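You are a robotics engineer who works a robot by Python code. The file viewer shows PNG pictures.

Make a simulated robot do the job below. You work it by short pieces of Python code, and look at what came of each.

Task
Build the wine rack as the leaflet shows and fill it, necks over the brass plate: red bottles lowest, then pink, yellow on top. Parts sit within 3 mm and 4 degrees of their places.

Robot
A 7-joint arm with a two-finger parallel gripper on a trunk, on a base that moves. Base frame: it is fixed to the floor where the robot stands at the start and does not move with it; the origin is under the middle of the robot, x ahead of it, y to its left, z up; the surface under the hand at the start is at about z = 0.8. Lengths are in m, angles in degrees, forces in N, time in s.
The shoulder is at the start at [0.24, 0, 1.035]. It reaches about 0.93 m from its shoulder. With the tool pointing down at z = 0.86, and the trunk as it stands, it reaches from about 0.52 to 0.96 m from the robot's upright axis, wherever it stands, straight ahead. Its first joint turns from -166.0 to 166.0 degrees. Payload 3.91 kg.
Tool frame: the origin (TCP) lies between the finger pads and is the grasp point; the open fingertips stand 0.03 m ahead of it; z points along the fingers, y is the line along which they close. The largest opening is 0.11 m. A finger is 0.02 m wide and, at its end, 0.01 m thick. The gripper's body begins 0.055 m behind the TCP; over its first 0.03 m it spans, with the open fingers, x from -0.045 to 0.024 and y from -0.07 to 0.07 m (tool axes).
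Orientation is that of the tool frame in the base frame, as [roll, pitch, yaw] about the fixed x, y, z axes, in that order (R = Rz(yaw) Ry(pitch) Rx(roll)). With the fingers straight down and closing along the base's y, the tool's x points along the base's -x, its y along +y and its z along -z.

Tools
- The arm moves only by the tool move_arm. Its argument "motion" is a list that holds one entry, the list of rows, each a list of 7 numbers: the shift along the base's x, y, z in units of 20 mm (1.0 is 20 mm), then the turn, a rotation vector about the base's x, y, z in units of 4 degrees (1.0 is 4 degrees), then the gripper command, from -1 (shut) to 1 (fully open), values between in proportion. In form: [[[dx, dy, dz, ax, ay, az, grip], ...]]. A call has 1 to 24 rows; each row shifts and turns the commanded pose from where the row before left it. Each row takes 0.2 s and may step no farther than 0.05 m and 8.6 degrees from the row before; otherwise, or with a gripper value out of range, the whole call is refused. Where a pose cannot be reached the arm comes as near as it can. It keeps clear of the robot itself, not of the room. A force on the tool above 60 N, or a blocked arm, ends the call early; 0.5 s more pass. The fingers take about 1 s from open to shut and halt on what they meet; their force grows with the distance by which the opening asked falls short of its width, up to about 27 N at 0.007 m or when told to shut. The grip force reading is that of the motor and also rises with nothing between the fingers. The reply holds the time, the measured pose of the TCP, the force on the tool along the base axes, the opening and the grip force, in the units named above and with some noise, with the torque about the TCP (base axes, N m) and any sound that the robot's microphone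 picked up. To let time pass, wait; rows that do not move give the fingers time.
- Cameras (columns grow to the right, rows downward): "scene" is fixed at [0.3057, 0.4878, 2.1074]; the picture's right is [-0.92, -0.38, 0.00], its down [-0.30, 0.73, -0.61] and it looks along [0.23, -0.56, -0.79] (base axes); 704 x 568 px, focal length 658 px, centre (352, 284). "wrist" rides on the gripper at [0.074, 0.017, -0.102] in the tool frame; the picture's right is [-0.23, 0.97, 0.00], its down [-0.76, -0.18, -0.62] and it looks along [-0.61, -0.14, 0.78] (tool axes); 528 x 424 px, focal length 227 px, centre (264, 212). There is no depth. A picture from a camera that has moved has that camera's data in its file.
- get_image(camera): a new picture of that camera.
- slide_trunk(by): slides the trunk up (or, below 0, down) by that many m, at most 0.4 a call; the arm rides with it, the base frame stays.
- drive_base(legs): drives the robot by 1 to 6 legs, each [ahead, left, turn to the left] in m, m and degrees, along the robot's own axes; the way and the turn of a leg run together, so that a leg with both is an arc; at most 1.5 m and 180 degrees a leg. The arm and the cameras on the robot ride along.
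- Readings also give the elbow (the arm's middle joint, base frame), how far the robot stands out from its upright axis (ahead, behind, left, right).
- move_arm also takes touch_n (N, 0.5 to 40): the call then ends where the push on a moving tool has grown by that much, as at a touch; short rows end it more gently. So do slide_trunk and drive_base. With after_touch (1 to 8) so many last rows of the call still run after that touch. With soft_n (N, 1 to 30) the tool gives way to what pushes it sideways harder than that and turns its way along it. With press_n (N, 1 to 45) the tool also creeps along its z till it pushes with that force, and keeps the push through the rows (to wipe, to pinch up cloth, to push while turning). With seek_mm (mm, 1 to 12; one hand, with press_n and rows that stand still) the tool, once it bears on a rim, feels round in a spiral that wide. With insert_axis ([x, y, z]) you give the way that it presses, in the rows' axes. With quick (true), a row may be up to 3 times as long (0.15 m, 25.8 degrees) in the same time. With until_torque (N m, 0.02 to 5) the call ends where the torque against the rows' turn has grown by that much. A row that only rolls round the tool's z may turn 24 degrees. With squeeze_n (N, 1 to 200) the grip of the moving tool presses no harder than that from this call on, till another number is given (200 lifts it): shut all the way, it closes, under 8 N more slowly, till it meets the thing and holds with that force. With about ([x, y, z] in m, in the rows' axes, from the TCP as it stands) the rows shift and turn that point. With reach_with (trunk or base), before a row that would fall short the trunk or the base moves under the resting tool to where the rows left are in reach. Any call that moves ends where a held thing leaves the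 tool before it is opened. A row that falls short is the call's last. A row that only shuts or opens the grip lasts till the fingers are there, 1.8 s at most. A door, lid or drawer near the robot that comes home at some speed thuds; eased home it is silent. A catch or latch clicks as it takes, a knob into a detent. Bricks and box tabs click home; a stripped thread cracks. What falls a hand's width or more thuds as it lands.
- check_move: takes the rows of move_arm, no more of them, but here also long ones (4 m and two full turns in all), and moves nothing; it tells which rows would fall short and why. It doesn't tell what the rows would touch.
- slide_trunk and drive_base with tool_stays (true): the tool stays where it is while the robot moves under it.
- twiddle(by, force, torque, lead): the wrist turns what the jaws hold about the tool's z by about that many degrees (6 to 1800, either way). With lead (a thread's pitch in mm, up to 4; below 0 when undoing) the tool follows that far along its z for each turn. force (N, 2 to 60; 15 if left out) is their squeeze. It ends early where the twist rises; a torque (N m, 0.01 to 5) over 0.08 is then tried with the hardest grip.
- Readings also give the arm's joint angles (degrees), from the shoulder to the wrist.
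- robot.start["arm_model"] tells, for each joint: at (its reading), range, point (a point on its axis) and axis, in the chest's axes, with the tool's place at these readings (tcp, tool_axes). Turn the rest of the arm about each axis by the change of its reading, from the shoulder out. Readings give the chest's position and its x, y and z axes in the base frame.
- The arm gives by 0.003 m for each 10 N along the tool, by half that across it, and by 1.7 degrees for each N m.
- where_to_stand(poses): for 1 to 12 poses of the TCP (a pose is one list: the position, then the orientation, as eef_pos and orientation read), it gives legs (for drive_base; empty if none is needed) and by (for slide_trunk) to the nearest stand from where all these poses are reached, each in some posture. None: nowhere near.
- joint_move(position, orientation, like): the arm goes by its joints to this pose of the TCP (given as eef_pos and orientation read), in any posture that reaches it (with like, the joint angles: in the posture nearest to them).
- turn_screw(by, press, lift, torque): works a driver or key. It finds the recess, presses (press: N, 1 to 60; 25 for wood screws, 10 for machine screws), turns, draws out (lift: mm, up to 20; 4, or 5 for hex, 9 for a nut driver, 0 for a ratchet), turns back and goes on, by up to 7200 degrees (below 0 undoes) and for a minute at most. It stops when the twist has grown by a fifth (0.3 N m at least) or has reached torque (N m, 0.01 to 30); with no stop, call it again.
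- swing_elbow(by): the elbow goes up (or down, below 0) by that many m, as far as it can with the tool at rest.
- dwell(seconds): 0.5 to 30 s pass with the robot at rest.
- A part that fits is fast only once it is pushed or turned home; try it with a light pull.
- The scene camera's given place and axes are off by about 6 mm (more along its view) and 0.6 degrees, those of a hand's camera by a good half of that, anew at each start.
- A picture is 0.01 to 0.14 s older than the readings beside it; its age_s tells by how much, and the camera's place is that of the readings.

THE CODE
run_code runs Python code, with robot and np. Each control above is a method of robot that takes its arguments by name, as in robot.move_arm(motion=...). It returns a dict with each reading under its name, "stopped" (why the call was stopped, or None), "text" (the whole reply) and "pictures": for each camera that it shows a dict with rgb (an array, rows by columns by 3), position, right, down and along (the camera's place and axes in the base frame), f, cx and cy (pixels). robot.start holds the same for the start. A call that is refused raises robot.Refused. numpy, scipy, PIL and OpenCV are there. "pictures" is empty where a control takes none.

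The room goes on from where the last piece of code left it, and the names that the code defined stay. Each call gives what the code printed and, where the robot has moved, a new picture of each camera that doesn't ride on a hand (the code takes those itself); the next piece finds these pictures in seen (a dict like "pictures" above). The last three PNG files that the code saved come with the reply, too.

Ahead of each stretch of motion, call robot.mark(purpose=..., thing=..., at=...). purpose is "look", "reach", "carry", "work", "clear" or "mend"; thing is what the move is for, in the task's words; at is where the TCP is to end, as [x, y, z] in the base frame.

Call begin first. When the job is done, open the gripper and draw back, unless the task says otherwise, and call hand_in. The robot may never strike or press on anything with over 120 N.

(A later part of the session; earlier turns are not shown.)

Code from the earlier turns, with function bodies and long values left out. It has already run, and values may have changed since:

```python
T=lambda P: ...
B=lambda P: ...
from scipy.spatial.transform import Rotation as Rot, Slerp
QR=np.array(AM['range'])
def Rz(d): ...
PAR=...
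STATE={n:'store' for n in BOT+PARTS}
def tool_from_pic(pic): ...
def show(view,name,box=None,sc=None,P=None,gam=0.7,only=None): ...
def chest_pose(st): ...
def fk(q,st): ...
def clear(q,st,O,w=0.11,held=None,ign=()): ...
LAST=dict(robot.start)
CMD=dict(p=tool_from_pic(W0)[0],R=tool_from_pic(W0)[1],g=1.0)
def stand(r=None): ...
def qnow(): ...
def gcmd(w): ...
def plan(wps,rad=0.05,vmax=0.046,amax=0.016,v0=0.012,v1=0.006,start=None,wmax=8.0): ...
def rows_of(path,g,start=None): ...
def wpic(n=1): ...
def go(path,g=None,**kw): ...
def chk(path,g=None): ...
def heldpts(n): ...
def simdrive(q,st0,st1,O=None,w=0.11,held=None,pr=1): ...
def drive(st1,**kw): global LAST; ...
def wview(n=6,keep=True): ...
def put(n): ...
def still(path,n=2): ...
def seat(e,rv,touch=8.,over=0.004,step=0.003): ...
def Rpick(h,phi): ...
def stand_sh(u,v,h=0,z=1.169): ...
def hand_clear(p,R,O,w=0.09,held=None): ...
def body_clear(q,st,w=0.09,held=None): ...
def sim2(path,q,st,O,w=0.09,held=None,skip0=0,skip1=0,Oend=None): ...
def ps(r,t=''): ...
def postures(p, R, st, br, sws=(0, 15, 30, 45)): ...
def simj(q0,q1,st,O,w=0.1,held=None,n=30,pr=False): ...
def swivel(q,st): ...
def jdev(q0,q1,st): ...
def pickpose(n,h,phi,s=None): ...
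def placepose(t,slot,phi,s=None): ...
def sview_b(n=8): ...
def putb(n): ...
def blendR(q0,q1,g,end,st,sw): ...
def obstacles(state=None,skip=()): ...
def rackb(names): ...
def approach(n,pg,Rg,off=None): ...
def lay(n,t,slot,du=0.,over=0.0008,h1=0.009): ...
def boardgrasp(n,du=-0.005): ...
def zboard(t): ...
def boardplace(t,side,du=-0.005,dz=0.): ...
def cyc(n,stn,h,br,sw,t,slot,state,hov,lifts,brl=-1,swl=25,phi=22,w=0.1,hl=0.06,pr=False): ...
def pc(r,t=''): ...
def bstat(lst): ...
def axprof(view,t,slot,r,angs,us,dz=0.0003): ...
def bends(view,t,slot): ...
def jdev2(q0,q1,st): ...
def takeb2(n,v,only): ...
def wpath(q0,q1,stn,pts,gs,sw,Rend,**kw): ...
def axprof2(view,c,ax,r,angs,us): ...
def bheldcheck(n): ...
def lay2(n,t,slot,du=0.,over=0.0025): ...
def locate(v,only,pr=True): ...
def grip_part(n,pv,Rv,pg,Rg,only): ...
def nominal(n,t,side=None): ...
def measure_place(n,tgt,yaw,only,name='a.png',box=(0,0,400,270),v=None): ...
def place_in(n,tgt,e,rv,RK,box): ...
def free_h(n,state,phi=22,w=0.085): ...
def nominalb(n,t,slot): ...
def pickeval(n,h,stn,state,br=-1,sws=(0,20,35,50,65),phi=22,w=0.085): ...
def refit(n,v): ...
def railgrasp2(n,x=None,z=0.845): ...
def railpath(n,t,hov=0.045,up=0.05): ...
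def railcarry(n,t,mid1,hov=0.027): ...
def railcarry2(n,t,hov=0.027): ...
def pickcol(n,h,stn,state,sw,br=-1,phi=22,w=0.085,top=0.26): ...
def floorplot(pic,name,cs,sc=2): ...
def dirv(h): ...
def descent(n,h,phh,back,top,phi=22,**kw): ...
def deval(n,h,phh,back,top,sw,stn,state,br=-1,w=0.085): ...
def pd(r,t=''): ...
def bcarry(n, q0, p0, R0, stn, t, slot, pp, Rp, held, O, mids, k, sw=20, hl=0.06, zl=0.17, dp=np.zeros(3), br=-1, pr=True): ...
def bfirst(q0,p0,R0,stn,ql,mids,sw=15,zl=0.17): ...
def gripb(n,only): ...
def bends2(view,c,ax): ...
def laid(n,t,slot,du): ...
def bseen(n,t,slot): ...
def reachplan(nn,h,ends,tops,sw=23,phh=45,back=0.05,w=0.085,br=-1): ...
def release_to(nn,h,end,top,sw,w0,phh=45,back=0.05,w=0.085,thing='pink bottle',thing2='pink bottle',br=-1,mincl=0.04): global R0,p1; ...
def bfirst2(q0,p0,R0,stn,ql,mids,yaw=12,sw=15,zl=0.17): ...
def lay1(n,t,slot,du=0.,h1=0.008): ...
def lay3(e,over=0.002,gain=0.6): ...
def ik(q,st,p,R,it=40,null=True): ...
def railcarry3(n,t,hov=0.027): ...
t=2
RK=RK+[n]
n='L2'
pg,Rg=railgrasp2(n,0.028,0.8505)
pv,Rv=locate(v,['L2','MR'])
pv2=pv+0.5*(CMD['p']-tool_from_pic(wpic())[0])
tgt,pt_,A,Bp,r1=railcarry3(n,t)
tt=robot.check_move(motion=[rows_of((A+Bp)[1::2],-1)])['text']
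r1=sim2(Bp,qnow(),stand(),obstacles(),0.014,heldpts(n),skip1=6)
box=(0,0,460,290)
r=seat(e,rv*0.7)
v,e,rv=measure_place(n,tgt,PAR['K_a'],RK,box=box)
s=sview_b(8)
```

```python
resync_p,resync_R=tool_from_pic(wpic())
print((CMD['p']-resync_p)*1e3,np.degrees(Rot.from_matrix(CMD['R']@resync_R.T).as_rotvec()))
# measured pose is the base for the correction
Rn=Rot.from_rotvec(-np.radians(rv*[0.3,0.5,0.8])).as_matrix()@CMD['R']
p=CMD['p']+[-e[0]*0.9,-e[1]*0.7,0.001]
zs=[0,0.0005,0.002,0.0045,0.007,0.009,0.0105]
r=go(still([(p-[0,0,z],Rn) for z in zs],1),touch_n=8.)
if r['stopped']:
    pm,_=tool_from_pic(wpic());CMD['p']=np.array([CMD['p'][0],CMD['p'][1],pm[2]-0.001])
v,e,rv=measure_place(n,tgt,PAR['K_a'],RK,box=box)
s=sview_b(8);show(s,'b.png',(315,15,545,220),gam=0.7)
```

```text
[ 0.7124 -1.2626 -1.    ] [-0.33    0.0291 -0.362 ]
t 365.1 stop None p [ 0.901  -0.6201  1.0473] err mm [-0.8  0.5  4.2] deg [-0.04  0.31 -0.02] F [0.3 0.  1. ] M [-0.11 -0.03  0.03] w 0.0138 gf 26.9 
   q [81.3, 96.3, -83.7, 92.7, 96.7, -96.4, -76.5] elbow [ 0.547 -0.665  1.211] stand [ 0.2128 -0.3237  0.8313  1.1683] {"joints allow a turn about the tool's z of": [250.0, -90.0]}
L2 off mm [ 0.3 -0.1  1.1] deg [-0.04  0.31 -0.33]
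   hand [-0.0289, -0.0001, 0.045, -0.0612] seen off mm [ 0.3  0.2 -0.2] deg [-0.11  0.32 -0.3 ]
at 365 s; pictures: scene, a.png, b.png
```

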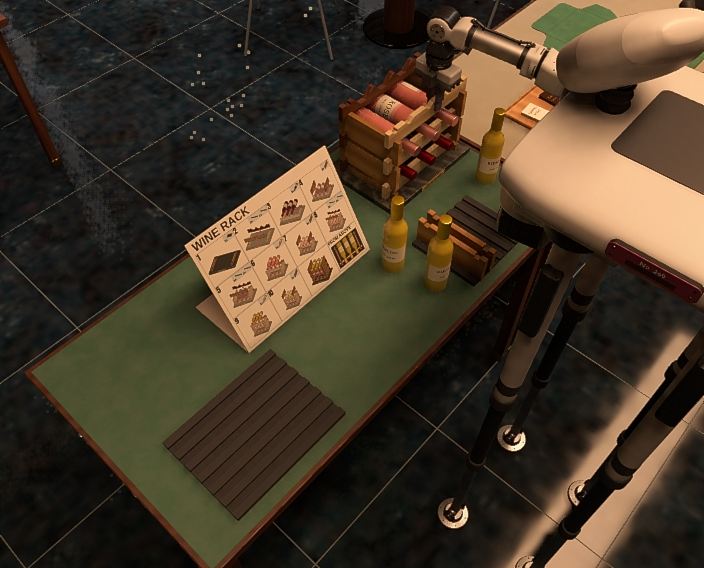

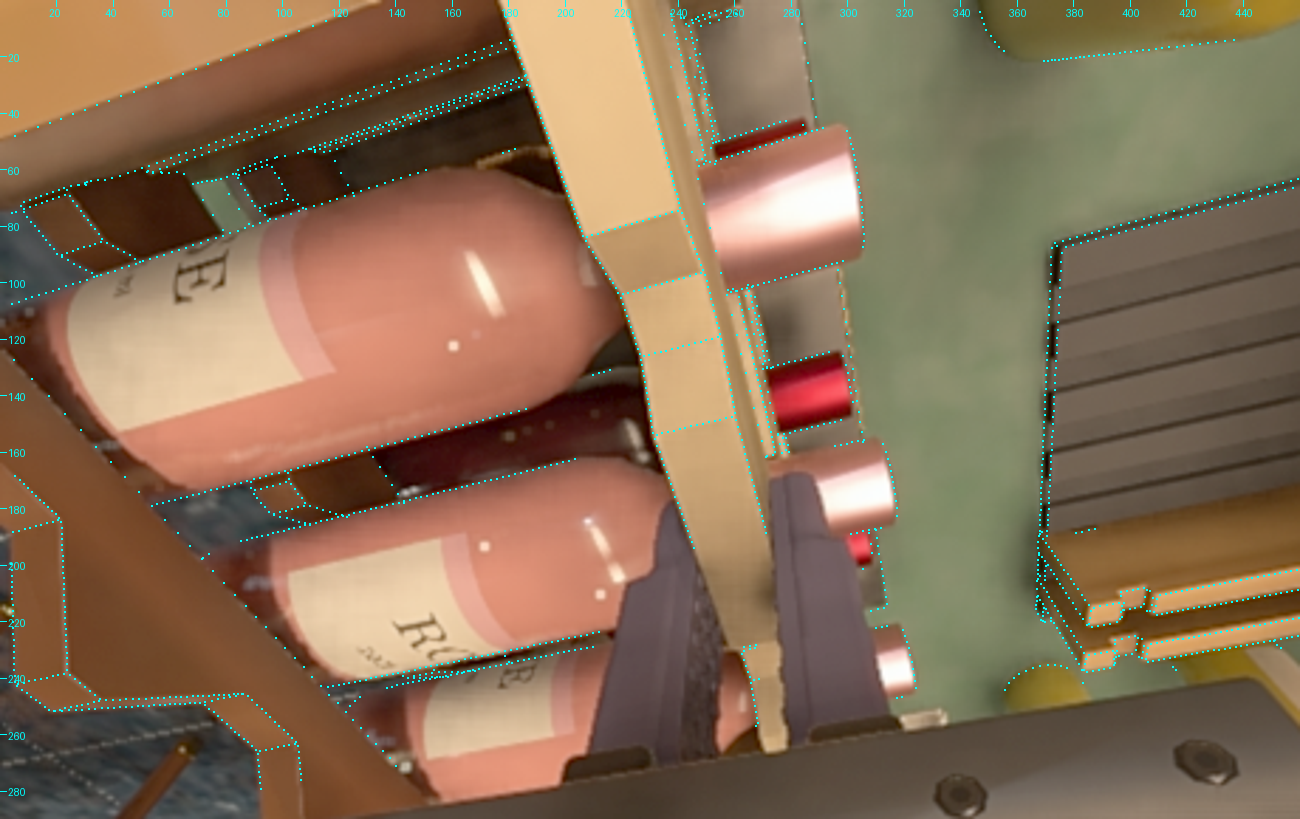

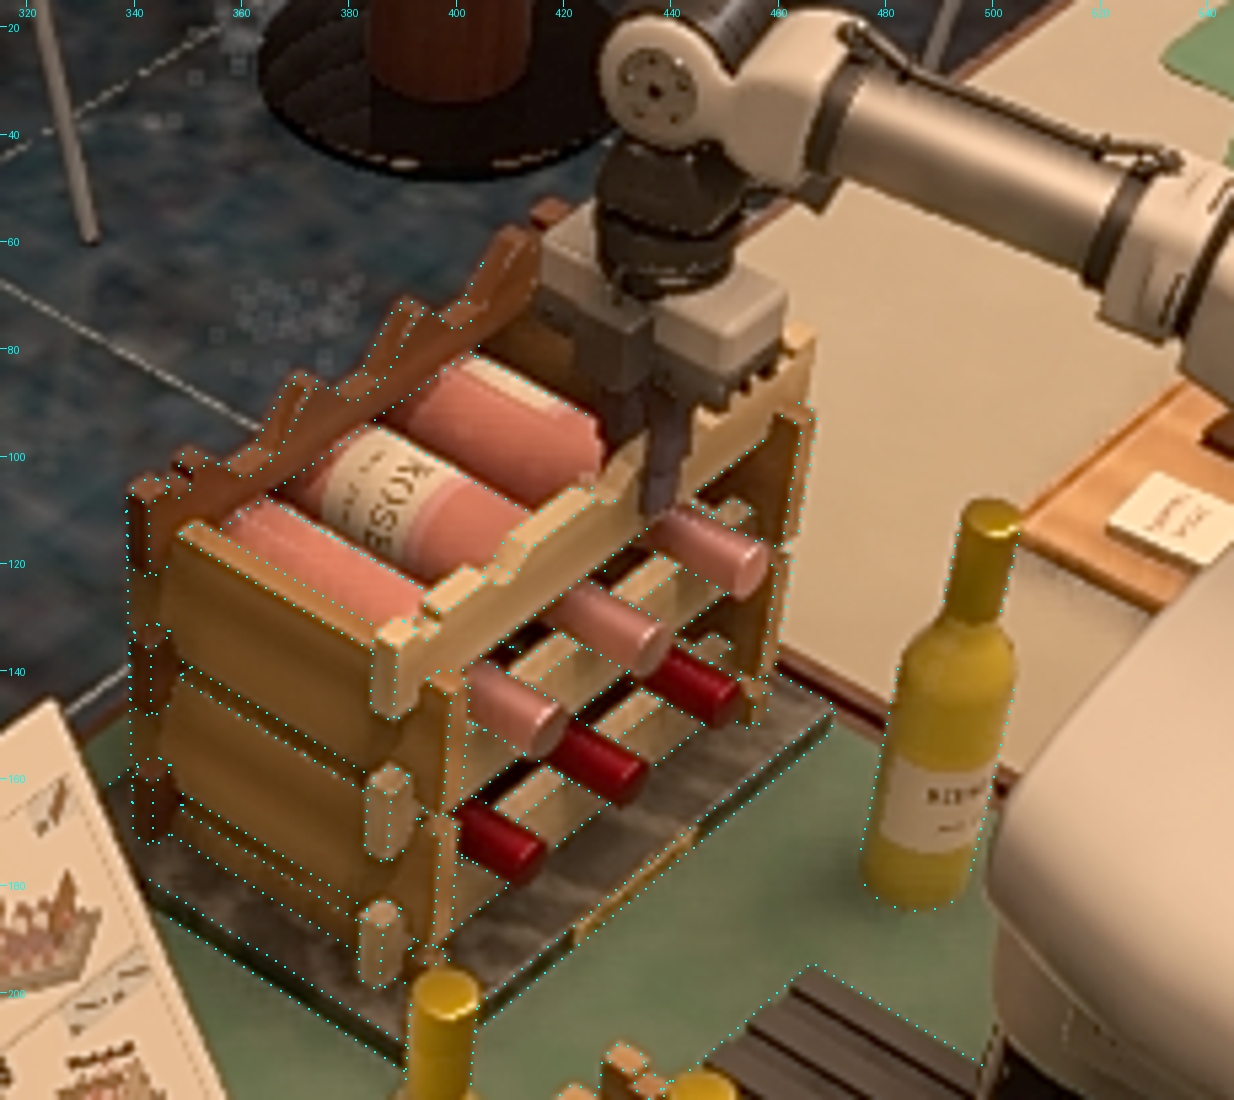

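```python
put(n);nominal(n,t);RK=RK+[n]
import time
t0=time.time()
S1_=dict(STATE);S2_=dict(STATE,Y1='hand')
for nn,stt in(('Y1',S1_),('Y2',S1_),('Y2',S2_),('Y3',S1_)):
    print(nn,free_h(nn,stt))
def place_reach(st,slot,hl=0.08):
    pp,Rp=placepose(2,slot,22);Rc,oc=chest_pose(st);S=oc+Rc@[0.1,0,0];return np.linalg.norm(pp+[0,0,hl]-Rp[:,2]*0.205-S)
for u in (0.24,0.27,0.30,0.33,0.36):
    print(u,[(v_,[round(place_reach(stand_sh(u,v_),s_),3) for s_ in(1,0,-1)]) for v_ in(-0.25,-0.35,-0.45,-0.55)])
print(time.time()-t0)
```

```text
Y1 {-60: 0.032, -50: 0.027, -40: 0.024, -30: 0.023, -20: 0.023, -10: 0.019, 0: 0.006, 10: -0.006, 20: -0.003, 30: -0.005, 40: -0.006, 50: -0.002, 60: -0.006, 70: -0.005, 80: -0.006, 90: -0.005}
Y2 {-60: 0.015, -50: 0.006, -40: -0.005, -30: -0.019, -20: -0.032, -10: -0.032, 0: -0.042, 10: -0.058, 20: -0.052, 30: -0.033, 40: -0.035, 50: -0.027, 60: -0.012, 70: -0.002, 80: -0.002, 90: -0.002}
Y2 {-60: 0.058, -50: 0.054, -40: 0.05, -30: 0.049, -20: 0.049, -10: 0.046, 0: 0.032, 10: 0.016, 20: 0.003, 30: -0.002, 40: -0.006, 50: -0.006, 60: -0.002, 70: -0.002, 80: -0.002, 90: -0.002}
Y3 {-60: 0.053, -50: 0.053, -40: 0.056, -30: 0.061, -20: 0.067, -10: 0.068, 0: 0.068, 10: 0.068, 20: 0.068, 30: 0.068, 40: 0.068, 50: 0.063, 60: 0.057, 70: 0.054, 80: 0.053, 90: 0.053}
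0.24 [(-0.25, [np.float64(0.753), np.float64(0.784), np.float64(0.822)]), (-0.35, [np.float64(0.724), np.float64(0.746), np.float64(0.775)]), (-0.45, [np.float64(0.709), np.float64(0.72), np.float64(0.739)]), (-0.55, [np.float64(0.707), np.float64(0.707), np.float64(0.716)])]
0.27 [(-0.25, [np.float64(0.726), np.float64(0.758), np.float64(0.797)]), (-0.35, [np.float64(0.696), np.float64(0.718), np.float64(0.749)]), (-0.45, [np.float64(0.68), np.float64(0.691), np.float64(0.712)]), (-0.55, [np.float64(0.678), np.float64(0.678), np.float64(0.687)])]
0.3 [(-0.25, [np.float64(0.698), np.float64(0.732), np.float64(0.772)]), (-0.35, [np.float64(0.668), np.float64(0.691), np.float64(0.722)]), (-0.45, [np.float64(0.651), np.float64(0.663), np.float64(0.684)]), (-0.55, [np.float64(0.649), np.float64(0.649), np.float64(0.658)])]
0.33 [(-0.25, [np.float64(0.672), np.float64(0.706), np.float64(0.748)]), (-0.35, [np.float64(0.639), np.float64(0.664), np.float64(0.697)]), (-0.45, [np.float64(0.622), np.float64(0.634), np.float64(0.656)]), (-0.55, [np.float64(0.62), np.float64(0.62), np.float64(0.63)])]
0.36 [(-0.25, [np.float64(0.645), np.float64(0.681), np.float64(0.724)]), (-0.35, [np.float64(0.611), np.float64(0.637), np.float64(0.671)]), (-0.45, [np.float64(0.593), np.float64(0.606), np.float64(0.629)]), (-0.55, [np.float64(0.591), np.float64(0.591), np.float64(0.601)])]
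0.7816007137298584
at 365 s; pictures: none, as the robot has not moved
```

```python
t0=time.time();res=[]
Ox=obstacles(STATE,skip=['Y1'])
for u in (0.245,0.27,0.30,0.34):
  for v_ in (-0.15,-0.25,-0.35,-0.45,-0.55,-0.62):
    st=stand_sh(u,v_,0);pr_=place_reach(st,1)
    if pr_>0.712: continue
    for h in (-15,-35,-60):
        pg,Rg=pickpose('Y1',h,22)
        for sw,q in postures(pg,Rg,st,-1,(20,40,60,80,100))+postures(pg,Rg,st,1,(20,40,60,80,100)):
            lim=np.minimum(q-QR[:,0],QR[:,1]-q).min()
            if lim<3: continue
            c=clear(q,st,Ox,0.085,None,('fing','palm','cam','body'))
            if c[0]<0.015: continue
            res.append((u,v_,round(pr_,3),h,sw,q.round(0).astype(int).tolist(),round(lim),c,body_clear(q,st,0.085)[0]))
for r_ in res: print(r_)
print(time.time()-t0)
```

```text
(0.245, -0.45, np.float64(0.704), -15, 40, [4, 105, -140, 135, 33, -108, -21], 7, (0.09, 'flange', 'S0'), 0.137)
(0.245, -0.45, np.float64(0.704), -15, 40, [4, 105, -140, 135, -147, 108, 159], 7, (0.09, 'flange', 'S0'), 0.137)
(0.245, -0.45, np.float64(0.704), -35, 40, [-3, 105, -137, 125, 57, -110, -12], 5, (0.097, 'flange', 'table'), 0.136)
(0.245, -0.45, np.float64(0.704), -35, 40, [-3, 105, -137, 125, -123, 110, 168], 4, (0.097, 'flange', 'table'), 0.136)
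(0.245, -0.45, np.float64(0.704), -60, 40, [-6, 103, -135, 111, 80, -111, -6], 4, (0.097, 'flange', 'table'), 0.137)
(0.245, -0.55, np.float64(0.702), -15, 40, [-11, 105, -137, 123, 46, -106, -21], 9, (0.09, 'flange', 'S0'), 0.133)
(0.245, -0.55, np.float64(0.702), -15, 40, [-11, 105, -137, 123, -134, 106, 159], 9, (0.09, 'flange', 'S0'), 0.133)
(0.245, -0.55, np.float64(0.702), -35, 40, [-16, 104, -135, 112, 66, -109, -16], 6, (0.097, 'flange', 'table'), 0.132)
(0.245, -0.55, np.float64(0.702), -35, 40, [-16, 104, -135, 112, -114, 109, 164], 6, (0.097, 'flange', 'table'), 0.132)
(0.245, -0.62, np.float64(0.71), -15, 40, [-20, 104, -135, 113, 51, -104, -25], 11, (0.09, 'flange', 'S0'), 0.129)
(0.245, -0.62, np.float64(0.71), -15, 40, [-20, 104, -135, 113, -129, 104, 155], 11, (0.09, 'flange', 'S0'), 0.129)
(0.245, -0.62, np.float64(0.71), -35, 40, [-24, 102, -134, 100, 69, -109, -21], 6, (0.097, 'flange', 'table'), 0.128)
(0.245, -0.62, np.float64(0.71), -35, 40, [-24, 102, -134, 100, -111, 109, 159], 6, (0.097, 'flange', 'table'), 0.128)
(0.27, -0.35, np.float64(0.696), -60, 40, [7, 105, -137, 126, 72, -112, 0], 3, (0.097, 'flange', 'table'), 0.137)
(0.27, -0.45, np.float64(0.68), -15, 40, [1, 104, -142, 138, 36, -111, -16], 4, (0.09, 'flange', 'S0'), 0.138)
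(0.27, -0.45, np.float64(0.68), -15, 40, [1, 104, -142, 138, -144, 111, 164], 4, (0.09, 'flange', 'S0'), 0.138)
(0.27, -0.45, np.float64(0.68), -35, 40, [-5, 105, -138, 128, 60, -111, -7], 4, (0.097, 'flange', 'table'), 0.135)
(0.27, -0.45, np.float64(0.68), -60, 40, [-7, 104, -135, 114, 83, -111, -2], 4, (0.097, 'flange', 'table'), 0.136)
(0.27, -0.55, np.float64(0.678), -15, 40, [-14, 105, -137, 126, 49, -108, -18], 7, (0.09, 'flange', 'S0'), 0.132)
(0.27, -0.55, np.float64(0.678), -15, 40, [-14, 105, -137, 126, -131, 108, 162], 7, (0.09, 'flange', 'S0'), 0.132)
(0.27, -0.55, np.float64(0.678), -35, 40, [-18, 104, -135, 114, 69, -110, -12], 5, (0.097, 'flange', 'table'), 0.13)
(0.27, -0.55, np.float64(0.678), -35, 40, [-18, 104, -135, 114, -111, 110, 168], 4, (0.097, 'flange', 'table'), 0.13)
(0.27, -0.62, np.float64(0.686), -15, 40, [-22, 104, -135, 115, 54, -106, -22], 9, (0.09, 'flange', 'S0'), 0.127)
(0.27, -0.62, np.float64(0.686), -15, 40, [-22, 104, -135, 115, -126, 106, 158], 9, (0.09, 'flange', 'S0'), 0.127)
(0.27, -0.62, np.float64(0.686), -35, 40, [-26, 102, -134, 102, 72, -110, -17], 5, (0.097, 'flange', 'table'), 0.126)
(0.27, -0.62, np.float64(0.686), -35, 40, [-26, 102, -134, 102, -108, 110, 163], 5, (0.097, 'flange', 'table'), 0.126)
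(0.3, -0.35, np.float64(0.668), -60, 40, [5, 105, -138, 129, 75, -112, 6], 3, (0.097, 'flange', 'table'), 0.137)
(0.3, -0.45, np.float64(0.651), -60, 40, [-10, 104, -136, 117, 86, -111, 4], 4, (0.097, 'flange', 'table'), 0.134)
(0.3, -0.55, np.float64(0.649), -15, 40, [-18, 105, -138, 128, 53, -110, -13], 5, (0.09, 'flange', 'S0'), 0.129)
(0.3, -0.55, np.float64(0.649), -15, 40, [-18, 105, -138, 128, -127, 110, 167], 5, (0.09, 'flange', 'S0'), 0.129)
(0.3, -0.55, np.float64(0.649), -35, 40, [-21, 104, -135, 117, 73, -111, -7], 4, (0.097, 'flange', 'table'), 0.128)
(0.3, -0.62, np.float64(0.657), -15, 40, [-25, 104, -136, 117, 58, -108, -17], 7, (0.09, 'flange', 'S0'), 0.124)
(0.3, -0.62, np.float64(0.657), -15, 40, [-25, 104, -136, 117, -122, 108, 163], 7, (0.09, 'flange', 'S0'), 0.124)
(0.3, -0.62, np.float64(0.657), -35, 40, [-29, 103, -134, 105, 76, -111, -13], 4, (0.097, 'flange', 'table'), 0.123)
(0.3, -0.62, np.float64(0.657), -35, 40, [-29, 103, -134, 105, -104, 111, 167], 4, (0.097, 'flange', 'table'), 0.123)
(0.34, -0.35, np.float64(0.63), -60, 40, [1, 105, -140, 134, 80, -111, 14], 4, (0.092, 'fore', 'Y2'), 0.137)
(0.34, -0.35, np.float64(0.63), -60, 40, [1, 105, -140, 134, -100, 111, -166], 4, (0.092, 'fore', 'Y2'), 0.137)
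(0.34, -0.45, np.float64(0.612), -60, 40, [-14, 105, -136, 121, 91, -110, 10], 5, (0.097, 'flange', 'table'), 0.132)
(0.34, -0.55, np.float64(0.61), -15, 40, [-24, 105, -139, 130, 59, -112, -6], 3, (0.09, 'flange', 'S0'), 0.125)
(0.34, -0.55, np.float64(0.61), -35, 40, [-26, 104, -136, 120, 78, -111, -1], 4, (0.097, 'flange', 'table'), 0.123)
(0.34, -0.62, np.float64(0.619), -15, 40, [-30, 104, -136, 120, 63, -110, -12], 5, (0.09, 'flange', 'S0'), 0.119)
(0.34, -0.62, np.float64(0.619), -15, 40, [-30, 104, -136, 120, -117, 110, 168], 4, (0.09, 'flange', 'S0'), 0.119)
(0.34, -0.62, np.float64(0.619), -35, 40, [-33, 103, -134, 108, 81, -112, -8], 3, (0.097, 'flange', 'table'), 0.118)
5.0022501945495605
at 365 s; pictures: none, as the robot has not moved
```

```python
t0=time.time()
print(T(np.zeros(3)),LAST['text'][-600:])
print('Y1')
for u,v_ in((0.10,-0.2),(0.13,-0.15),(0.13,-0.08),(0.17,-0.05),(0.08,-0.28)):
    for h in(-22,-35):
        r=pickcol('Y1',h,stand_sh(u,v_,0),STATE,20);pd(r,f'{u} {v_} h{h}')
print('Y2')
S2_=dict(STATE,Y1='hand')
for u,v_ in((0.27,-0.45),(0.28,-0.52),(0.30,-0.50),(0.30,-0.56),(0.33,-0.55)):
    for sw in(25,35):
        r=pickcol('Y2',-2,stand_sh(u,v_,0),S2_,sw,top=0.15);pd(r,f'{u} {v_} sw{sw}')
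print(time.time()-t0)
```

```text
[0. 0. 0.] time_s: 365.1
eef_pos: [0.642, -0.8853, 1.0471]
orientation: [179.7, 0.0, -110.0]
contact_force: [0.3, -0.1, 1.0]
ft_torque: [-0.11, 0.01, 0.03]
gripper_width: 0.0138
grasp_force: 26.9
joint angles: [81.3, 96.3, -83.7, 92.7, 96.7, -96.4, -76.5]
elbow: [0.2934, -0.8091, 1.2106]
joints allow a turn about the tool's z of: [250.0, -90.0]
trunk travel left (down, up): [-0.683, 0.0]
robot x, y, heading: [0.0942, -0.3743, -18.6]
stands out: [0.742, 0.34, 0.34, 0.408]
chest position: [0.2252, -0.421, 1.1683]
chest axes: [[0.9474, -0.3201, 0.0002], [0.3201, 0.9474, -0.0001], [-0.0001, 0.0001, 1.0]]
Y1
0.1 -0.2 h-22 {'qg': [62, 91, -125, 123, -1, -77, -63], 'qh': [74, 113, -90, 132, 37, -73, -81], 'lim': 11, 'arm': (0.097, 'flange', 'table'), 'all': (0.039, 'fing', 'S0', 0), 'self': 0.058, 'swh': 21}
0.1 -0.2 h-35 {'qg': [55, 91, -124, 119, 9, -90, -57], 'qh': [66, 111, -90, 128, 39, -90, -76], 'lim': 13, 'arm': (0.097, 'flange', 'table'), 'all': (0.038, 'fing', 'Y2', 0), 'self': 0.072, 'swh': 19}
0.13 -0.15 h-22 {'qg': [73, 92, -126, 126, -7, -72, -65], 'qh': [85, 114, -89, 135, 35, -66, -82], 'lim': 10, 'arm': (0.097, 'flange', 'table'), 'all': (0.039, 'fing', 'S0', 0), 'self': 0.036, 'swh': 21}
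0.13 -0.15 h-35 {'qg': [65, 91, -126, 124, 3, -87, -59], 'qh': [77, 112, -89, 133, 38, -84, -78], 'lim': 12, 'arm': (0.097, 'flange', 'table'), 'all': (0.038, 'fing', 'Y2', 0), 'self': 0.055, 'swh': 20}
0.13 -0.08 h-22 {'qg': [82, 91, -125, 122, -9, -60, -67], 'qh': [93, 116, -92, 131, 34, -52, -84], 'lim': 8, 'arm': (0.097, 'flange', 'table'), 'all': (0.039, 'fing', 'S0', 0), 'self': 0.01, 'swh': 24}
0.13 -0.08 h-35 {'qg': [74, 91, -125, 121, -1, -76, -63], 'qh': [86, 113, -90, 130, 36, -72, -81], 'lim': 11, 'arm': (0.097, 'flange', 'table'), 'all': (0.038, 'fing', 'Y2', 0), 'self': 0.035, 'swh': 21}
0.17 -0.05 h-22 {'qg': [90, 91, -126, 125, -14, -55, -68], 'qh': [103, 118, -91, 134, 32, -46, -83], 'lim': 6, 'arm': (0.097, 'flange', 'table'), 'all': (0.039, 'fing', 'S0', 0), 'self': -0.023, 'swh': 27}
0.17 -0.05 h-35 {'qg': [83, 91, -126, 125, -5, -73, -64], 'qh': [96, 113, -89, 134, 36, -67, -82], 'lim': 11, 'arm': (0.097, 'flange', 'table'), 'all': (0.038, 'fing', 'Y2', 0), 'self': 0.005, 'swh': 21}
0.08 -0.28 h-22 {'qg': [48, 91, -124, 119, 5, -85, -60], 'qh': [59, 112, -90, 128, 38, -84, -78], 'lim': 12, 'arm': (0.097, 'flange', 'table'), 'all': (0.039, 'fing', 'S0', 0), 'self': 0.081, 'swh': 20}
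0.08 -0.28 h-35 {'qg': [41, 91, -123, 115, 16, -97, -54], 'qh': [51, 111, -92, 123, 42, -98, -73], 'lim': 13, 'arm': (0.097, 'flange', 'table'), 'all': (0.038, 'fing', 'Y2', 0), 'self': 0.092, 'swh': 19}
Y2
0.27 -0.45 sw25 {'qg': [24, 95, -129, 126, 8, -93, -52], 'qh': [32, 110, -109, 136, 26, -91, -60], 'lim': 11, 'arm': (0.066, 'wrist', 'S0'), 'all': (0.045, 'palm', 'S0', 0), 'self': 0.116, 'swh': 26}
0.27 -0.45 sw35 {'qg': [18, 102, -134, 126, 13, -91, -43], 'qh': [31, 113, -111, 136, 28, -89, -57], 'lim': 11, 'arm': (0.065, 'wrist', 'S0'), 'all': (0.045, 'palm', 'S0', 0), 'self': 0.113, 'swh': 29}
0.28 -0.52 sw25 {'qg': [11, 95, -127, 121, 16, -97, -49], 'qh': [19, 109, -109, 130, 32, -96, -58], 'lim': 15, 'arm': (0.065, 'wrist', 'S0'), 'all': (0.045, 'palm', 'S0', 0), 'self': 0.125, 'swh': 26}
0.28 -0.52 sw35 {'qg': [6, 101, -133, 121, 21, -94, -41], 'qh': [17, 113, -111, 130, 34, -94, -55], 'lim': 11, 'arm': (0.065, 'wrist', 'S0'), 'all': (0.045, 'palm', 'S0', 0), 'self': 0.121, 'swh': 30}
0.3 -0.5 sw25 {'qg': [13, 95, -129, 126, 14, -99, -47], 'qh': [22, 110, -109, 135, 31, -98, -57], 'lim': 12, 'arm': (0.065, 'wrist', 'S0'), 'all': (0.045, 'palm', 'S0', 0), 'self': 0.123, 'swh': 25}
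0.3 -0.5 sw35 {'qg': [7, 102, -134, 126, 20, -97, -39], 'qh': [20, 113, -111, 135, 33, -96, -54], 'lim': 11, 'arm': (0.065, 'wrist', 'S0'), 'all': (0.045, 'palm', 'S0', 0), 'self': 0.119, 'swh': 29}
0.3 -0.56 sw25 {'qg': [4, 95, -127, 119, 20, -100, -47], 'qh': [11, 109, -109, 128, 35, -100, -56], 'lim': 14, 'arm': (0.065, 'wrist', 'S0'), 'all': (0.045, 'palm', 'S0', 0), 'self': 0.127, 'swh': 26}
0.3 -0.56 sw35 {'qg': [-2, 101, -133, 119, 27, -97, -39], 'qh': [9, 113, -112, 128, 38, -98, -53], 'lim': 11, 'arm': (0.065, 'wrist', 'S0'), 'all': (0.045, 'palm', 'S0', 0), 'self': 0.123, 'swh': 30}
0.33 -0.55 sw25 {'qg': [3, 95, -128, 123, 21, -104, -44], 'qh': [11, 109, -109, 133, 36, -104, -53], 'lim': 10, 'arm': (0.065, 'wrist', 'S0'), 'all': (0.045, 'palm', 'S0', 0), 'self': 0.127, 'swh': 25}
0.33 -0.55 sw35 {'qg': [-3, 102, -134, 123, 28, -101, -35], 'qh': [9, 113, -111, 133, 39, -102, -50], 'lim': 11, 'arm': (0.065, 'wrist', 'S0'), 'all': (0.045, 'palm', 'S0', 0), 'self': 0.122, 'swh': 30}
2.3316967487335205
at 365 s; pictures: none, as the robot has not moved
```

```python
from PIL import Image,ImageDraw
pic=robot.get_image(camera='scene')['pictures']['scene']
def proj(pic,X):
    d=B(np.array(X,float))-np.array(pic['position']);z=d@pic['along'];return pic['cx']+pic['f']*(d@pic['right'])/z,pic['cy']+pic['f']*(d@pic['down'])/z,z
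im=Image.fromarray(((pic['rgb']/255.)**0.55*255).astype(np.uint8)).resize((1408,1136));dr=ImageDraw.Draw(im)
for u in np.arange(-0.6,0.5,0.2):
    for v_ in np.arange(-1.2,0.61,0.2):
        x,y,z=proj(pic,[u,v_,0])
        dr.ellipse([2*x-3,2*y-3,2*x+3,2*y+3],fill='cyan');dr.text((2*x+4,2*y),f'{u:.1f},{v_:.1f}',fill='cyan')
im.save('a.png')
pw=robot.get_image(camera='wrist')['pictures']['wrist']
im=Image.fromarray(((pw['rgb']/255.)**0.55*255).astype(np.uint8)).resize((1056,848));im.save('b.png')
print(robot.start['text'][:1200] if 'text' in robot.start else robot.start.keys())
```

```text
time_s: 0.0
eef_pos: [0.395, -0.536, 1.0577]
orientation: [-180.0, 0.0, 180.0]
contact_force: [0.8, 0.5, -0.3]
ft_torque: [0.02, 0.0, 0.0]
gripper_width: 0.1104
grasp_force: 0.0
joint angles: [112.4, 99.2, -66.0, 78.0, 94.6, -115.2, -31.4]
elbow: [0.1316, -0.3415, 1.1071]
trunk travel left (down, up): [-0.55, 0.132]
robot x, y, heading: [-0.0027, -0.0041, -0.0]
stands out: [0.445, 0.34, 0.34, 0.608]
chest position: [0.14, 0.0009, 1.0347]
chest axes: [[1.0, 0.0, 0.0], [0.0, 1.0, 0.0], [0.0, 0.0, 1.0]]
at 365 s; pictures: a.png, b.png
```

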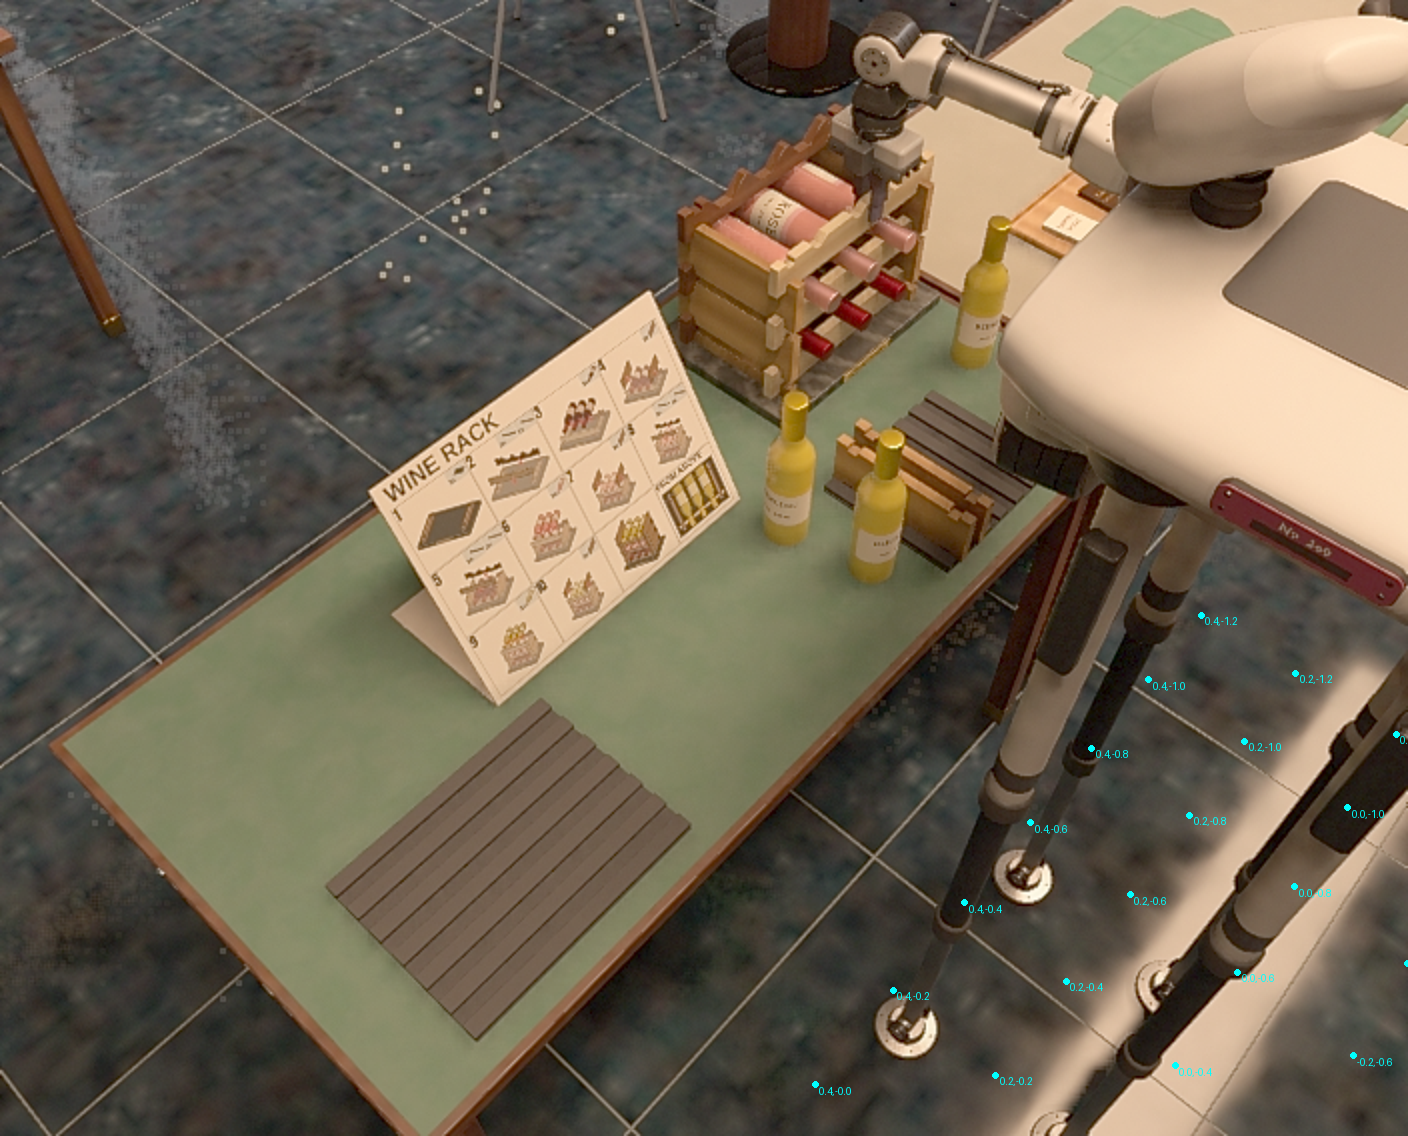

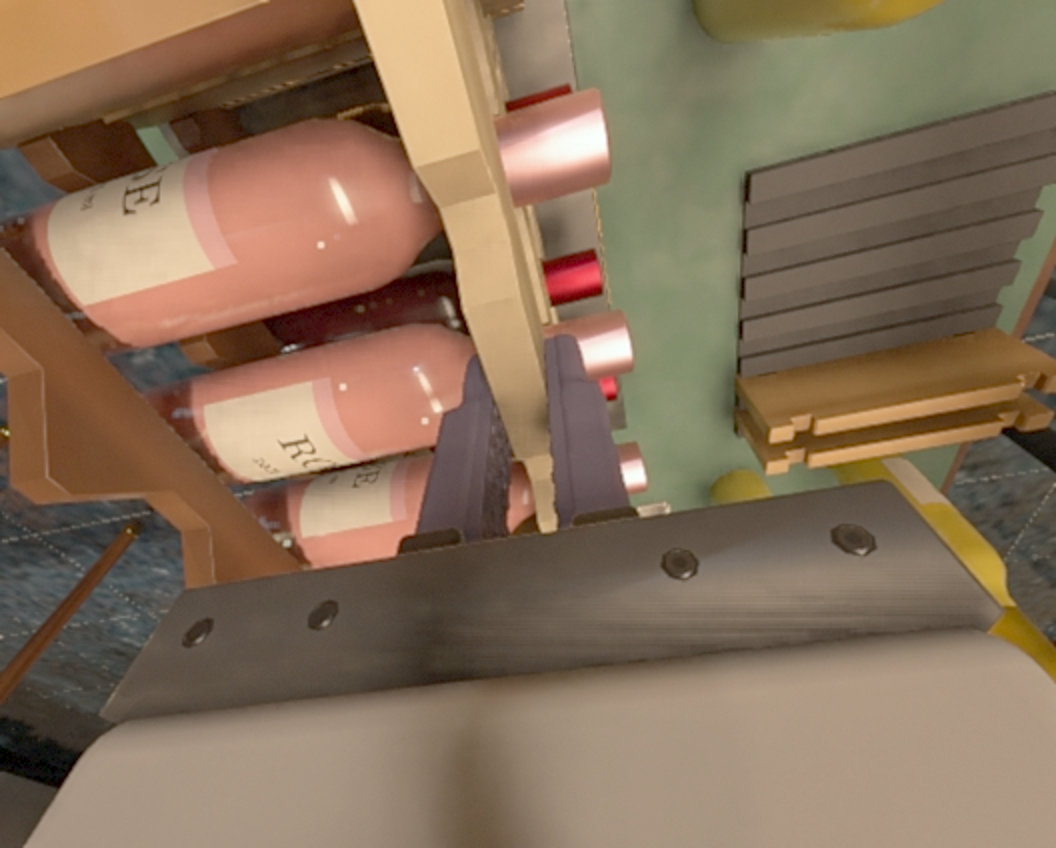

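```python
p1=CMD['p'].copy();R0=CMD['R'].copy();O=obstacles();st=stand()
for sh in((0.17,-0.10,-27),(0.15,-0.12,-32)):
    stE=stand_sh(*sh);print('stE',np.round(stE,3))
    lift=plan([(p1+[0,0,0.08],R0),(np.array([0.89,-0.46,1.145]),Rz(10)@R0)],rad=0.04,v0=0.008,v1=0.012)
    r=sim2(lift,qnow(),st,O,0.085,skip0=3);ps(r,'lift')
    simdrive(r['q'],st,stE,O,0.085)
    for h,phh,back,top,sw in((-28,45,0.05,0.22,20),(-28,40,0.06,0.17,20),(-35,40,0.06,0.17,20)):
        d=deval('Y1',h,phh,back,top,sw,stE,STATE);pd(d,f'{h} {phh} {back} {top}')
        if d:
            rj=simj(r['q'],d['qh'],stE,O,0.085);ps(rj,'   j');print('   dev',jdev(r['q'],d['qh'],stE))
```

```text
stE [ -0.044   0.009 -27.      1.169]
lift {'q': [74.0, 105.0, -74.0, 105.0, 109.0, -101.0, -63.0], 'worst': (0.065, 'palm', 'L2', 0), 'self': (0.064, 'upper', 'self', 2), 'err': np.float64(0.0), 'dq': 5, 'n': 8, 'lim': 13}
drive [ -0.329   0.269 -27.831] worst (0.075, 'fing', 'L2', np.float64(0.04)) max u 0.213 tcp [ 0.4914 -0.4277  1.1457]
-28 45 0.05 0.22 {'qh': [69, 114, -82, 138, 66, -67, -96], 'qg': [58, 86, -124, 129, -10, -72, -72], 'swg': 12, 'lim': 4, 'arm': (0.06, 'flange', 'Y1'), 'all': (0.023, 'fing', 'S0', 8), 'own': (0.014, 'fing', 'Y1'), 'self': 0.068}
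   j {'q': [69.0, 114.0, -82.0, 138.0, 66.0, -67.0, -96.0], 'worst': (0.058, 'fing', 'Y1', np.float64(0.83)), 'self': (0.063, 'upper', 'self', np.float64(0.86)), 'len': np.float64(0.182), 'straight': np.float64(0.172), 'zmin': np.float64(1.111)}
   dev 0.026
-28 40 0.06 0.17 {'qh': [68, 110, -92, 144, 48, -68, -86], 'qg': [57, 87, -125, 129, -9, -72, -70], 'swg': 14, 'lim': 2, 'arm': (0.06, 'flange', 'Y1'), 'all': (0.023, 'fing', 'S0', 7), 'own': (0.014, 'fing', 'Y1'), 'self': 0.075}
   j {'q': [68.0, 110.0, -92.0, 144.0, 48.0, -68.0, -86.0], 'worst': (0.013, 'fing', 'Y1', np.float64(0.83)), 'self': (0.068, 'upper', 'self', np.float64(0.0)), 'len': np.float64(0.21), 'straight': np.float64(0.187), 'zmin': np.float64(1.061)}
   dev 0.041
-35 40 0.06 0.17 {'qh': [62, 110, -92, 143, 49, -77, -78], 'qg': [49, 92, -127, 128, -3, -81, -61], 'swg': 20, 'lim': 3, 'arm': (0.06, 'flange', 'Y1'), 'all': (0.023, 'fing', 'S0', 7), 'own': (0.014, 'fing', 'Y1'), 'self': 0.082}
   j {'q': [62.0, 110.0, -92.0, 143.0, 49.0, -77.0, -78.0], 'worst': (0.011, 'fing', 'Y1', np.float64(0.83)), 'self': (0.068, 'upper', 'self', np.float64(0.0)), 'len': np.float64(0.212), 'straight': np.float64(0.194), 'zmin': np.float64(1.061)}
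   dev 0.036
stE [ -0.054   0.007 -32.      1.169]
lift {'q': [74.0, 105.0, -74.0, 105.0, 109.0, -101.0, -63.0], 'worst': (0.065, 'palm', 'L2', 0), 'self': (0.064, 'upper', 'self', 2), 'err': np.float64(0.0), 'dq': 5, 'n': 8, 'lim': 13}
drive [ -0.35    0.251 -32.831] worst (0.075, 'fing', 'L2', np.float64(0.04)) max u 0.213 tcp [ 0.4416 -0.4745  1.1457]
-28 45 0.05 0.22 {'qh': [58, 114, -83, 136, 66, -69, -93], 'qg': [46, 88, -124, 127, -7, -75, -68], 'swg': 15, 'lim': 6, 'arm': (0.06, 'flange', 'Y1'), 'all': (0.023, 'fing', 'S0', 8), 'own': (0.014, 'fing', 'Y1'), 'self': 0.083}
   j {'q': [58.0, 114.0, -83.0, 136.0, 66.0, -69.0, -93.0], 'worst': (0.056, 'fing', 'Y1', np.float64(0.86)), 'self': (0.068, 'upper', 'self', np.float64(0.0)), 'len': np.float64(0.249), 'straight': np.float64(0.238), 'zmin': np.float64(1.111)}
   dev 0.032
-28 40 0.06 0.17 {'qh': [57, 110, -92, 142, 48, -71, -83], 'qg': [45, 89, -125, 127, -6, -75, -67], 'swg': 16, 'lim': 4, 'arm': (0.06, 'flange', 'Y1'), 'all': (0.023, 'fing', 'S0', 7), 'own': (0.014, 'fing', 'Y1'), 'self': 0.09}
   j {'q': [57.0, 110.0, -92.0, 142.0, 48.0, -71.0, -83.0], 'worst': (0.013, 'fing', 'Y1', np.float64(0.83)), 'self': (0.068, 'upper', 'self', np.float64(0.0)), 'len': np.float64(0.269), 'straight': np.float64(0.248), 'zmin': np.float64(1.061)}
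   dev 0.044
-35 40 0.06 0.17 {'qh': [51, 110, -93, 140, 50, -79, -77], 'qg': [38, 93, -127, 126, 0, -84, -59], 'swg': 22, 'lim': 6, 'arm': (0.06, 'flange', 'Y1'), 'all': (0.023, 'fing', 'S0', 7), 'own': (0.014, 'fing', 'Y1'), 'self': 0.097}
   j {'q': [51.0, 110.0, -93.0, 140.0, 50.0, -79.0, -77.0], 'worst': (0.01, 'fing', 'Y1', np.float64(0.83)), 'self': (0.068, 'upper', 'self', np.float64(0.0)), 'len': np.float64(0.272), 'straight': np.float64(0.256), 'zmin': np.float64(1.061)}
   dev 0.04
at 365 s; pictures: none, as the robot has not moved
```

```python
def approach(nn,h,start,phh=40,back=0.055,top=0.22,endh=0.0,phi=22,via=()):
    pg,Rg=pickpose(nn,h,phi);d=dirv(h)
    W=list(via)+[(pg-d*back+[0,0,top],Rpick(h,phh)),(pg-d*(0.035+0.3*(back-0.035))+[0,0,0.10],Rpick(h,phi+(phh-phi)*0.25)),(pg-d*0.033+[0,0,0.04],Rg),(pg,Rg)]
    return plan(W,start=start,v1=0.004,rad=0.04)
for sh in((0.13,-0.07,-30),(0.14,-0.03,-30),(0.12,-0.10,-30)):
    stE=stand_sh(*sh);print('stE',np.round(stE,3))
    lift=plan([(p1+[0,0,0.08],R0),(np.array([0.93,-0.44,1.15]),Rz(10)@R0)],rad=0.04,v0=0.008,v1=0.012)
    r=sim2(lift,qnow(),st,O,0.085,skip0=3);ps(r,'lift')
    simdrive(r['q'],st,stE,O,0.085);pa,Ra=fk(r['q'],stE)[:2]
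    for h in(-30,-40):
        way=approach('Y1',h,(pa,Ra),top=0.24)
        Ox=obstacles(skip=['Y1']);r2=sim2(way,r['q'],stE,Ox,0.085);ps(r2,f'  h{h}');print('     own',[hand_clear(a,b,{'Y1':O['Y1']},0.085)[0] for a,b in way],'sw',round(swivel(r2['q'],stE)))
print(r2['Q'].round(0))
```

```text
stE [ -0.078   0.05  -30.      1.169]
lift {'q': [66.0, 106.0, -76.0, 98.0, 108.0, -101.0, -63.0], 'worst': (0.064, 'palm', 'L2', 0), 'self': (0.065, 'upper', 'self', 2), 'err': np.float64(0.0), 'dq': 3, 'n': 9, 'lim': 13}
drive [ -0.38    0.292 -30.831] worst (0.08, 'fing', 'L2', np.float64(0.0)) max u 0.213 tcp [ 0.4784 -0.4174  1.1507]
  h-30 {'q': [54.0, 82.0, -119.0, 121.0, -6.0, -67.0, -77.0], 'worst': (0.023, 'fing', 'S0', 19), 'self': (0.077, 'upper', 'self', 0), 'err': np.float64(0.0), 'dq': 15, 'n': 20, 'lim': 11}
     own [0.16, 0.15, 0.137, 0.124, 0.112, 0.102, 0.094, 0.089, 0.085, 0.083, 0.082, 0.083, 0.063, 0.038, 0.03, 0.016, 0.014, 0.014, 0.014, 0.014] sw 7
  h-40 {'q': [44.0, 90.0, -123.0, 119.0, 2.0, -80.0, -63.0], 'worst': (0.024, 'fing', 'S0', 19), 'self': (0.077, 'upper', 'self', 0), 'err': np.float64(0.0), 'dq': 13, 'n': 20, 'lim': 13}
     own [0.16, 0.15, 0.136, 0.122, 0.109, 0.099, 0.091, 0.085, 0.082, 0.081, 0.081, 0.079, 0.052, 0.034, 0.023, 0.016, 0.014, 0.014, 0.014, 0.014] sw 18
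stE [ -0.068   0.09  -30.      1.169]
lift {'q': [66.0, 106.0, -76.0, 98.0, 108.0, -101.0, -63.0], 'worst': (0.064, 'palm', 'L2', 0), 'self': (0.065, 'upper', 'self', 2), 'err': np.float64(0.0), 'dq': 3, 'n': 9, 'lim': 13}
drive [ -0.38    0.334 -30.831] worst (0.08, 'fing', 'L2', np.float64(0.0)) max u 0.213 tcp [ 0.4884 -0.3774  1.1507]
  h-30 {'q': [63.0, 76.0, -115.0, 119.0, -7.0, -60.0, -86.0], 'worst': (0.023, 'fing', 'S0', 19), 'self': (0.077, 'upper', 'self', 0), 'err': np.float64(0.0), 'dq': 15, 'n': 20, 'lim': 13}
     own [0.134, 0.127, 0.117, 0.109, 0.101, 0.096, 0.091, 0.088, 0.086, 0.085, 0.084, 0.084, 0.063, 0.038, 0.03, 0.016, 0.014, 0.014, 0.014, 0.014] sw 0
  h-40 {'q': [51.0, 87.0, -121.0, 118.0, -2.0, -74.0, -69.0], 'worst': (0.024, 'fing', 'S0', 19), 'self': (0.077, 'upper', 'self', 0), 'err': np.float64(0.0), 'dq': 14, 'n': 20, 'lim': 14}
     own [0.134, 0.126, 0.116, 0.107, 0.099, 0.093, 0.088, 0.085, 0.083, 0.082, 0.083, 0.08, 0.052, 0.034, 0.023, 0.016, 0.014, 0.014, 0.014, 0.014] sw 14
stE [ -0.088   0.02  -30.      1.169]
lift {'q': [66.0, 106.0, -76.0, 98.0, 108.0, -101.0, -63.0], 'worst': (0.064, 'palm', 'L2', 0), 'self': (0.065, 'upper', 'self', 2), 'err': np.float64(0.0), 'dq': 3, 'n': 9, 'lim': 13}
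drive [ -0.382   0.26  -30.831] worst (0.08, 'fing', 'L2', np.float64(0.0)) max u 0.213 tcp [ 0.4684 -0.4474  1.1507]
  h-30 {'q': [47.0, 86.0, -121.0, 121.0, -4.0, -72.0, -71.0], 'worst': (0.023, 'fing', 'S0', 19), 'self': (0.077, 'upper', 'self', 0), 'err': np.float64(0.0), 'dq': 15, 'n': 20, 'lim': 11}
     own [0.185, 0.173, 0.156, 0.139, 0.124, 0.111, 0.1, 0.091, 0.086, 0.083, 0.082, 0.083, 0.063, 0.038, 0.03, 0.016, 0.014, 0.014, 0.014, 0.014] sw 12
  h-40 {'q': [38.0, 91.0, -124.0, 119.0, 5.0, -84.0, -60.0], 'worst': (0.024, 'fing', 'S0', 19), 'self': (0.077, 'upper', 'self', 0), 'err': np.float64(0.0), 'dq': 12, 'n': 20, 'lim': 13}
     own [0.184, 0.172, 0.155, 0.137, 0.121, 0.107, 0.095, 0.087, 0.082, 0.08, 0.08, 0.079, 0.052, 0.034, 0.023, 0.016, 0.014, 0.014, 0.014, 0.014] sw 20
[[  66.  106.  -76.   99.  107. -101.  -64.]
 [  66.  106.  -76.  101.  105. -100.  -65.]
 [  65.  107.  -76.  105.  101.  -98.  -67.]
 [  64.  108.  -76.  109.   98.  -96.  -69.]
 [  62.  108.  -76.  112.   94.  -94.  -70.]
 [  61.  109.  -76.  115.   90.  -93.  -72.]
 [  60.  110.  -77.  118.   86.  -91.  -74.]
 [  58.  110.  -77.  121.   81.  -90.  -75.]
 [  56.  110.  -78.  124.   77.  -89.  -77.]
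 [  55.  110.  -79.  126.   72.  -88.  -79.]
 [  53.  110.  -80.  128.   67.  -87.  -81.]
 [  51.  110.  -83.  130.   61.  -85.  -83.]
 [  49.  108.  -91.  133.   48.  -84.  -78.]
 [  47.  105. -100.  134.   36.  -85.  -72.]
 [  44.  102. -109.  133.   24.  -87.  -67.]
 [  41.   98. -116.  130.   14.  -88.  -63.]
 [  39.   95. -121.  127.    9.  -88.  -61.]
 [  39.   93. -123.  123.    6.  -86.  -60.]
 [  38.   92. -124.  120.    5.  -84.  -60.]
 [  38.   91. -124.  119.    5.  -84.  -60.]]
at 365 s; pictures: none, as the robot has not moved
```

```python
stE=stand_sh(0.135,-0.06,-32);n='Y1';h=-35;pg,Rg=pickpose(n,h,22)
lift=plan([(p1+[0,0,0.08],R0),(np.array([0.94,-0.43,1.15]),Rz(10)@R0)],rad=0.04,v0=0.008,v1=0.012)
robot.mark(purpose='clear',thing='light rail',at=B(p1+[0,0,0.06]).tolist())
r=go([(p1,R0)],gcmd(0.028));assert LAST['gripper_width']>0.024
robot.mark(purpose='reach',thing='yellow bottle',at=B(pg).tolist())
r=go(lift,[gcmd(0.028)]*3+[gcmd(0.085)]*(len(lift)-3))
v=wview(6);locate(v,RK);show(v,'a.png',gam=0.6)
w_=simdrive(qnow(),stand(),stE,O,0.085);assert w_[0]>0.06
r=drive(stE);print(r['stopped'])
s=sview_b(12);show(s,'b.png',(315,15,545,310),gam=0.7)
way=approach(n,h,(CMD['p'],CMD['R']),top=0.24)
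Ox=obstacles(skip=[n]);r2=sim2(way,qnow(),stand(),Ox,0.085);ps(r2);print('own',[hand_clear(a,b,{n:O[n]},0.085)[0] for a,b in way],'sw',round(swivel(r2['q'],stand())));chk(way)
```

```text
t 365.9 stop None p [ 0.9004 -0.6197  1.0449] err mm [-1.4  0.8  1.9] deg [-0.04  0.3   0.04] F [0.1 0.4 0.3] M [ 0.   -0.01  0.  ] w 0.0287 gf 0.0 
   q [81.4, 96.1, -83.7, 92.8, 96.6, -96.3, -76.5] elbow [ 0.546 -0.665  1.209] stand [ 0.213  -0.3238  0.8259  1.1682] {'mean force': [0.41, 0.02, 1.18], "joints allow a turn about the tool's z of": [250.0, -90.0]}
t 368.1 stop None p [ 0.9375 -0.4305  1.1523] err mm [-2.5 -0.5  2.3] deg [-0.24  0.14  0.04] F [ 0.1 -0.1 -0.1] M [-0.01  0.04 -0.03] w 0.0855 gf 0.1 
   q [64.3, 106.3, -76.1, 96.1, 108.0, -101.7, -62.9] elbow [ 0.637 -0.61   1.275] stand [ 0.2137 -0.3234  0.8259  1.1666] {"joints allow a turn about the tool's z of": [240.0, -110.0]}
Traceback (most recent call last):
  File "code112", line 10, in locate
    fit([v],vp(v),only=only,rads=(3,2,1.2),sig={k:(0.0015 if i<3 else 0.08) for i,k in enumerate(vp(v))},verbose=False)
    ~~~^^^^^^^^^^^^^^^^^^^^^^^^^^^^^^^^^^^^^^^^^^^^^^^^^^^^^^^^^^^^^^^^^^^^^^^^^^^^^^^^^^^^^^^^^^^^^^^^^^^^^^^^^^^^^^^^
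  File "code9", line 174, in fit
    Q=dict(P);Q.update(zip(free,x));Ms=[measure(v,Q,rad*v.get('rs',1),only) for v in views]
                                        ~~~~~~~^^^^^^^^^^^^^^^^^^^^^^^^^^^^
  File "code9", line 155, in measure
    I,F,q,t,nm=samples(view,P,only);n=np.c_[-t[:,1],t[:,0]];s=np.arange(-rad-.75,rad+.76,.25);g=0
               ~~~~~~~^^^^^^^^^^^^^
  File "code9", line 142, in samples
    l=np.linalg.norm(uv[i,1]-uv[i,0]) if dep[i].min()>0.03 else 400
                     ~~^^^^^
TypeError: tuple indices must be integers or slices, not tuple
at 368 s; pictures: scene
```

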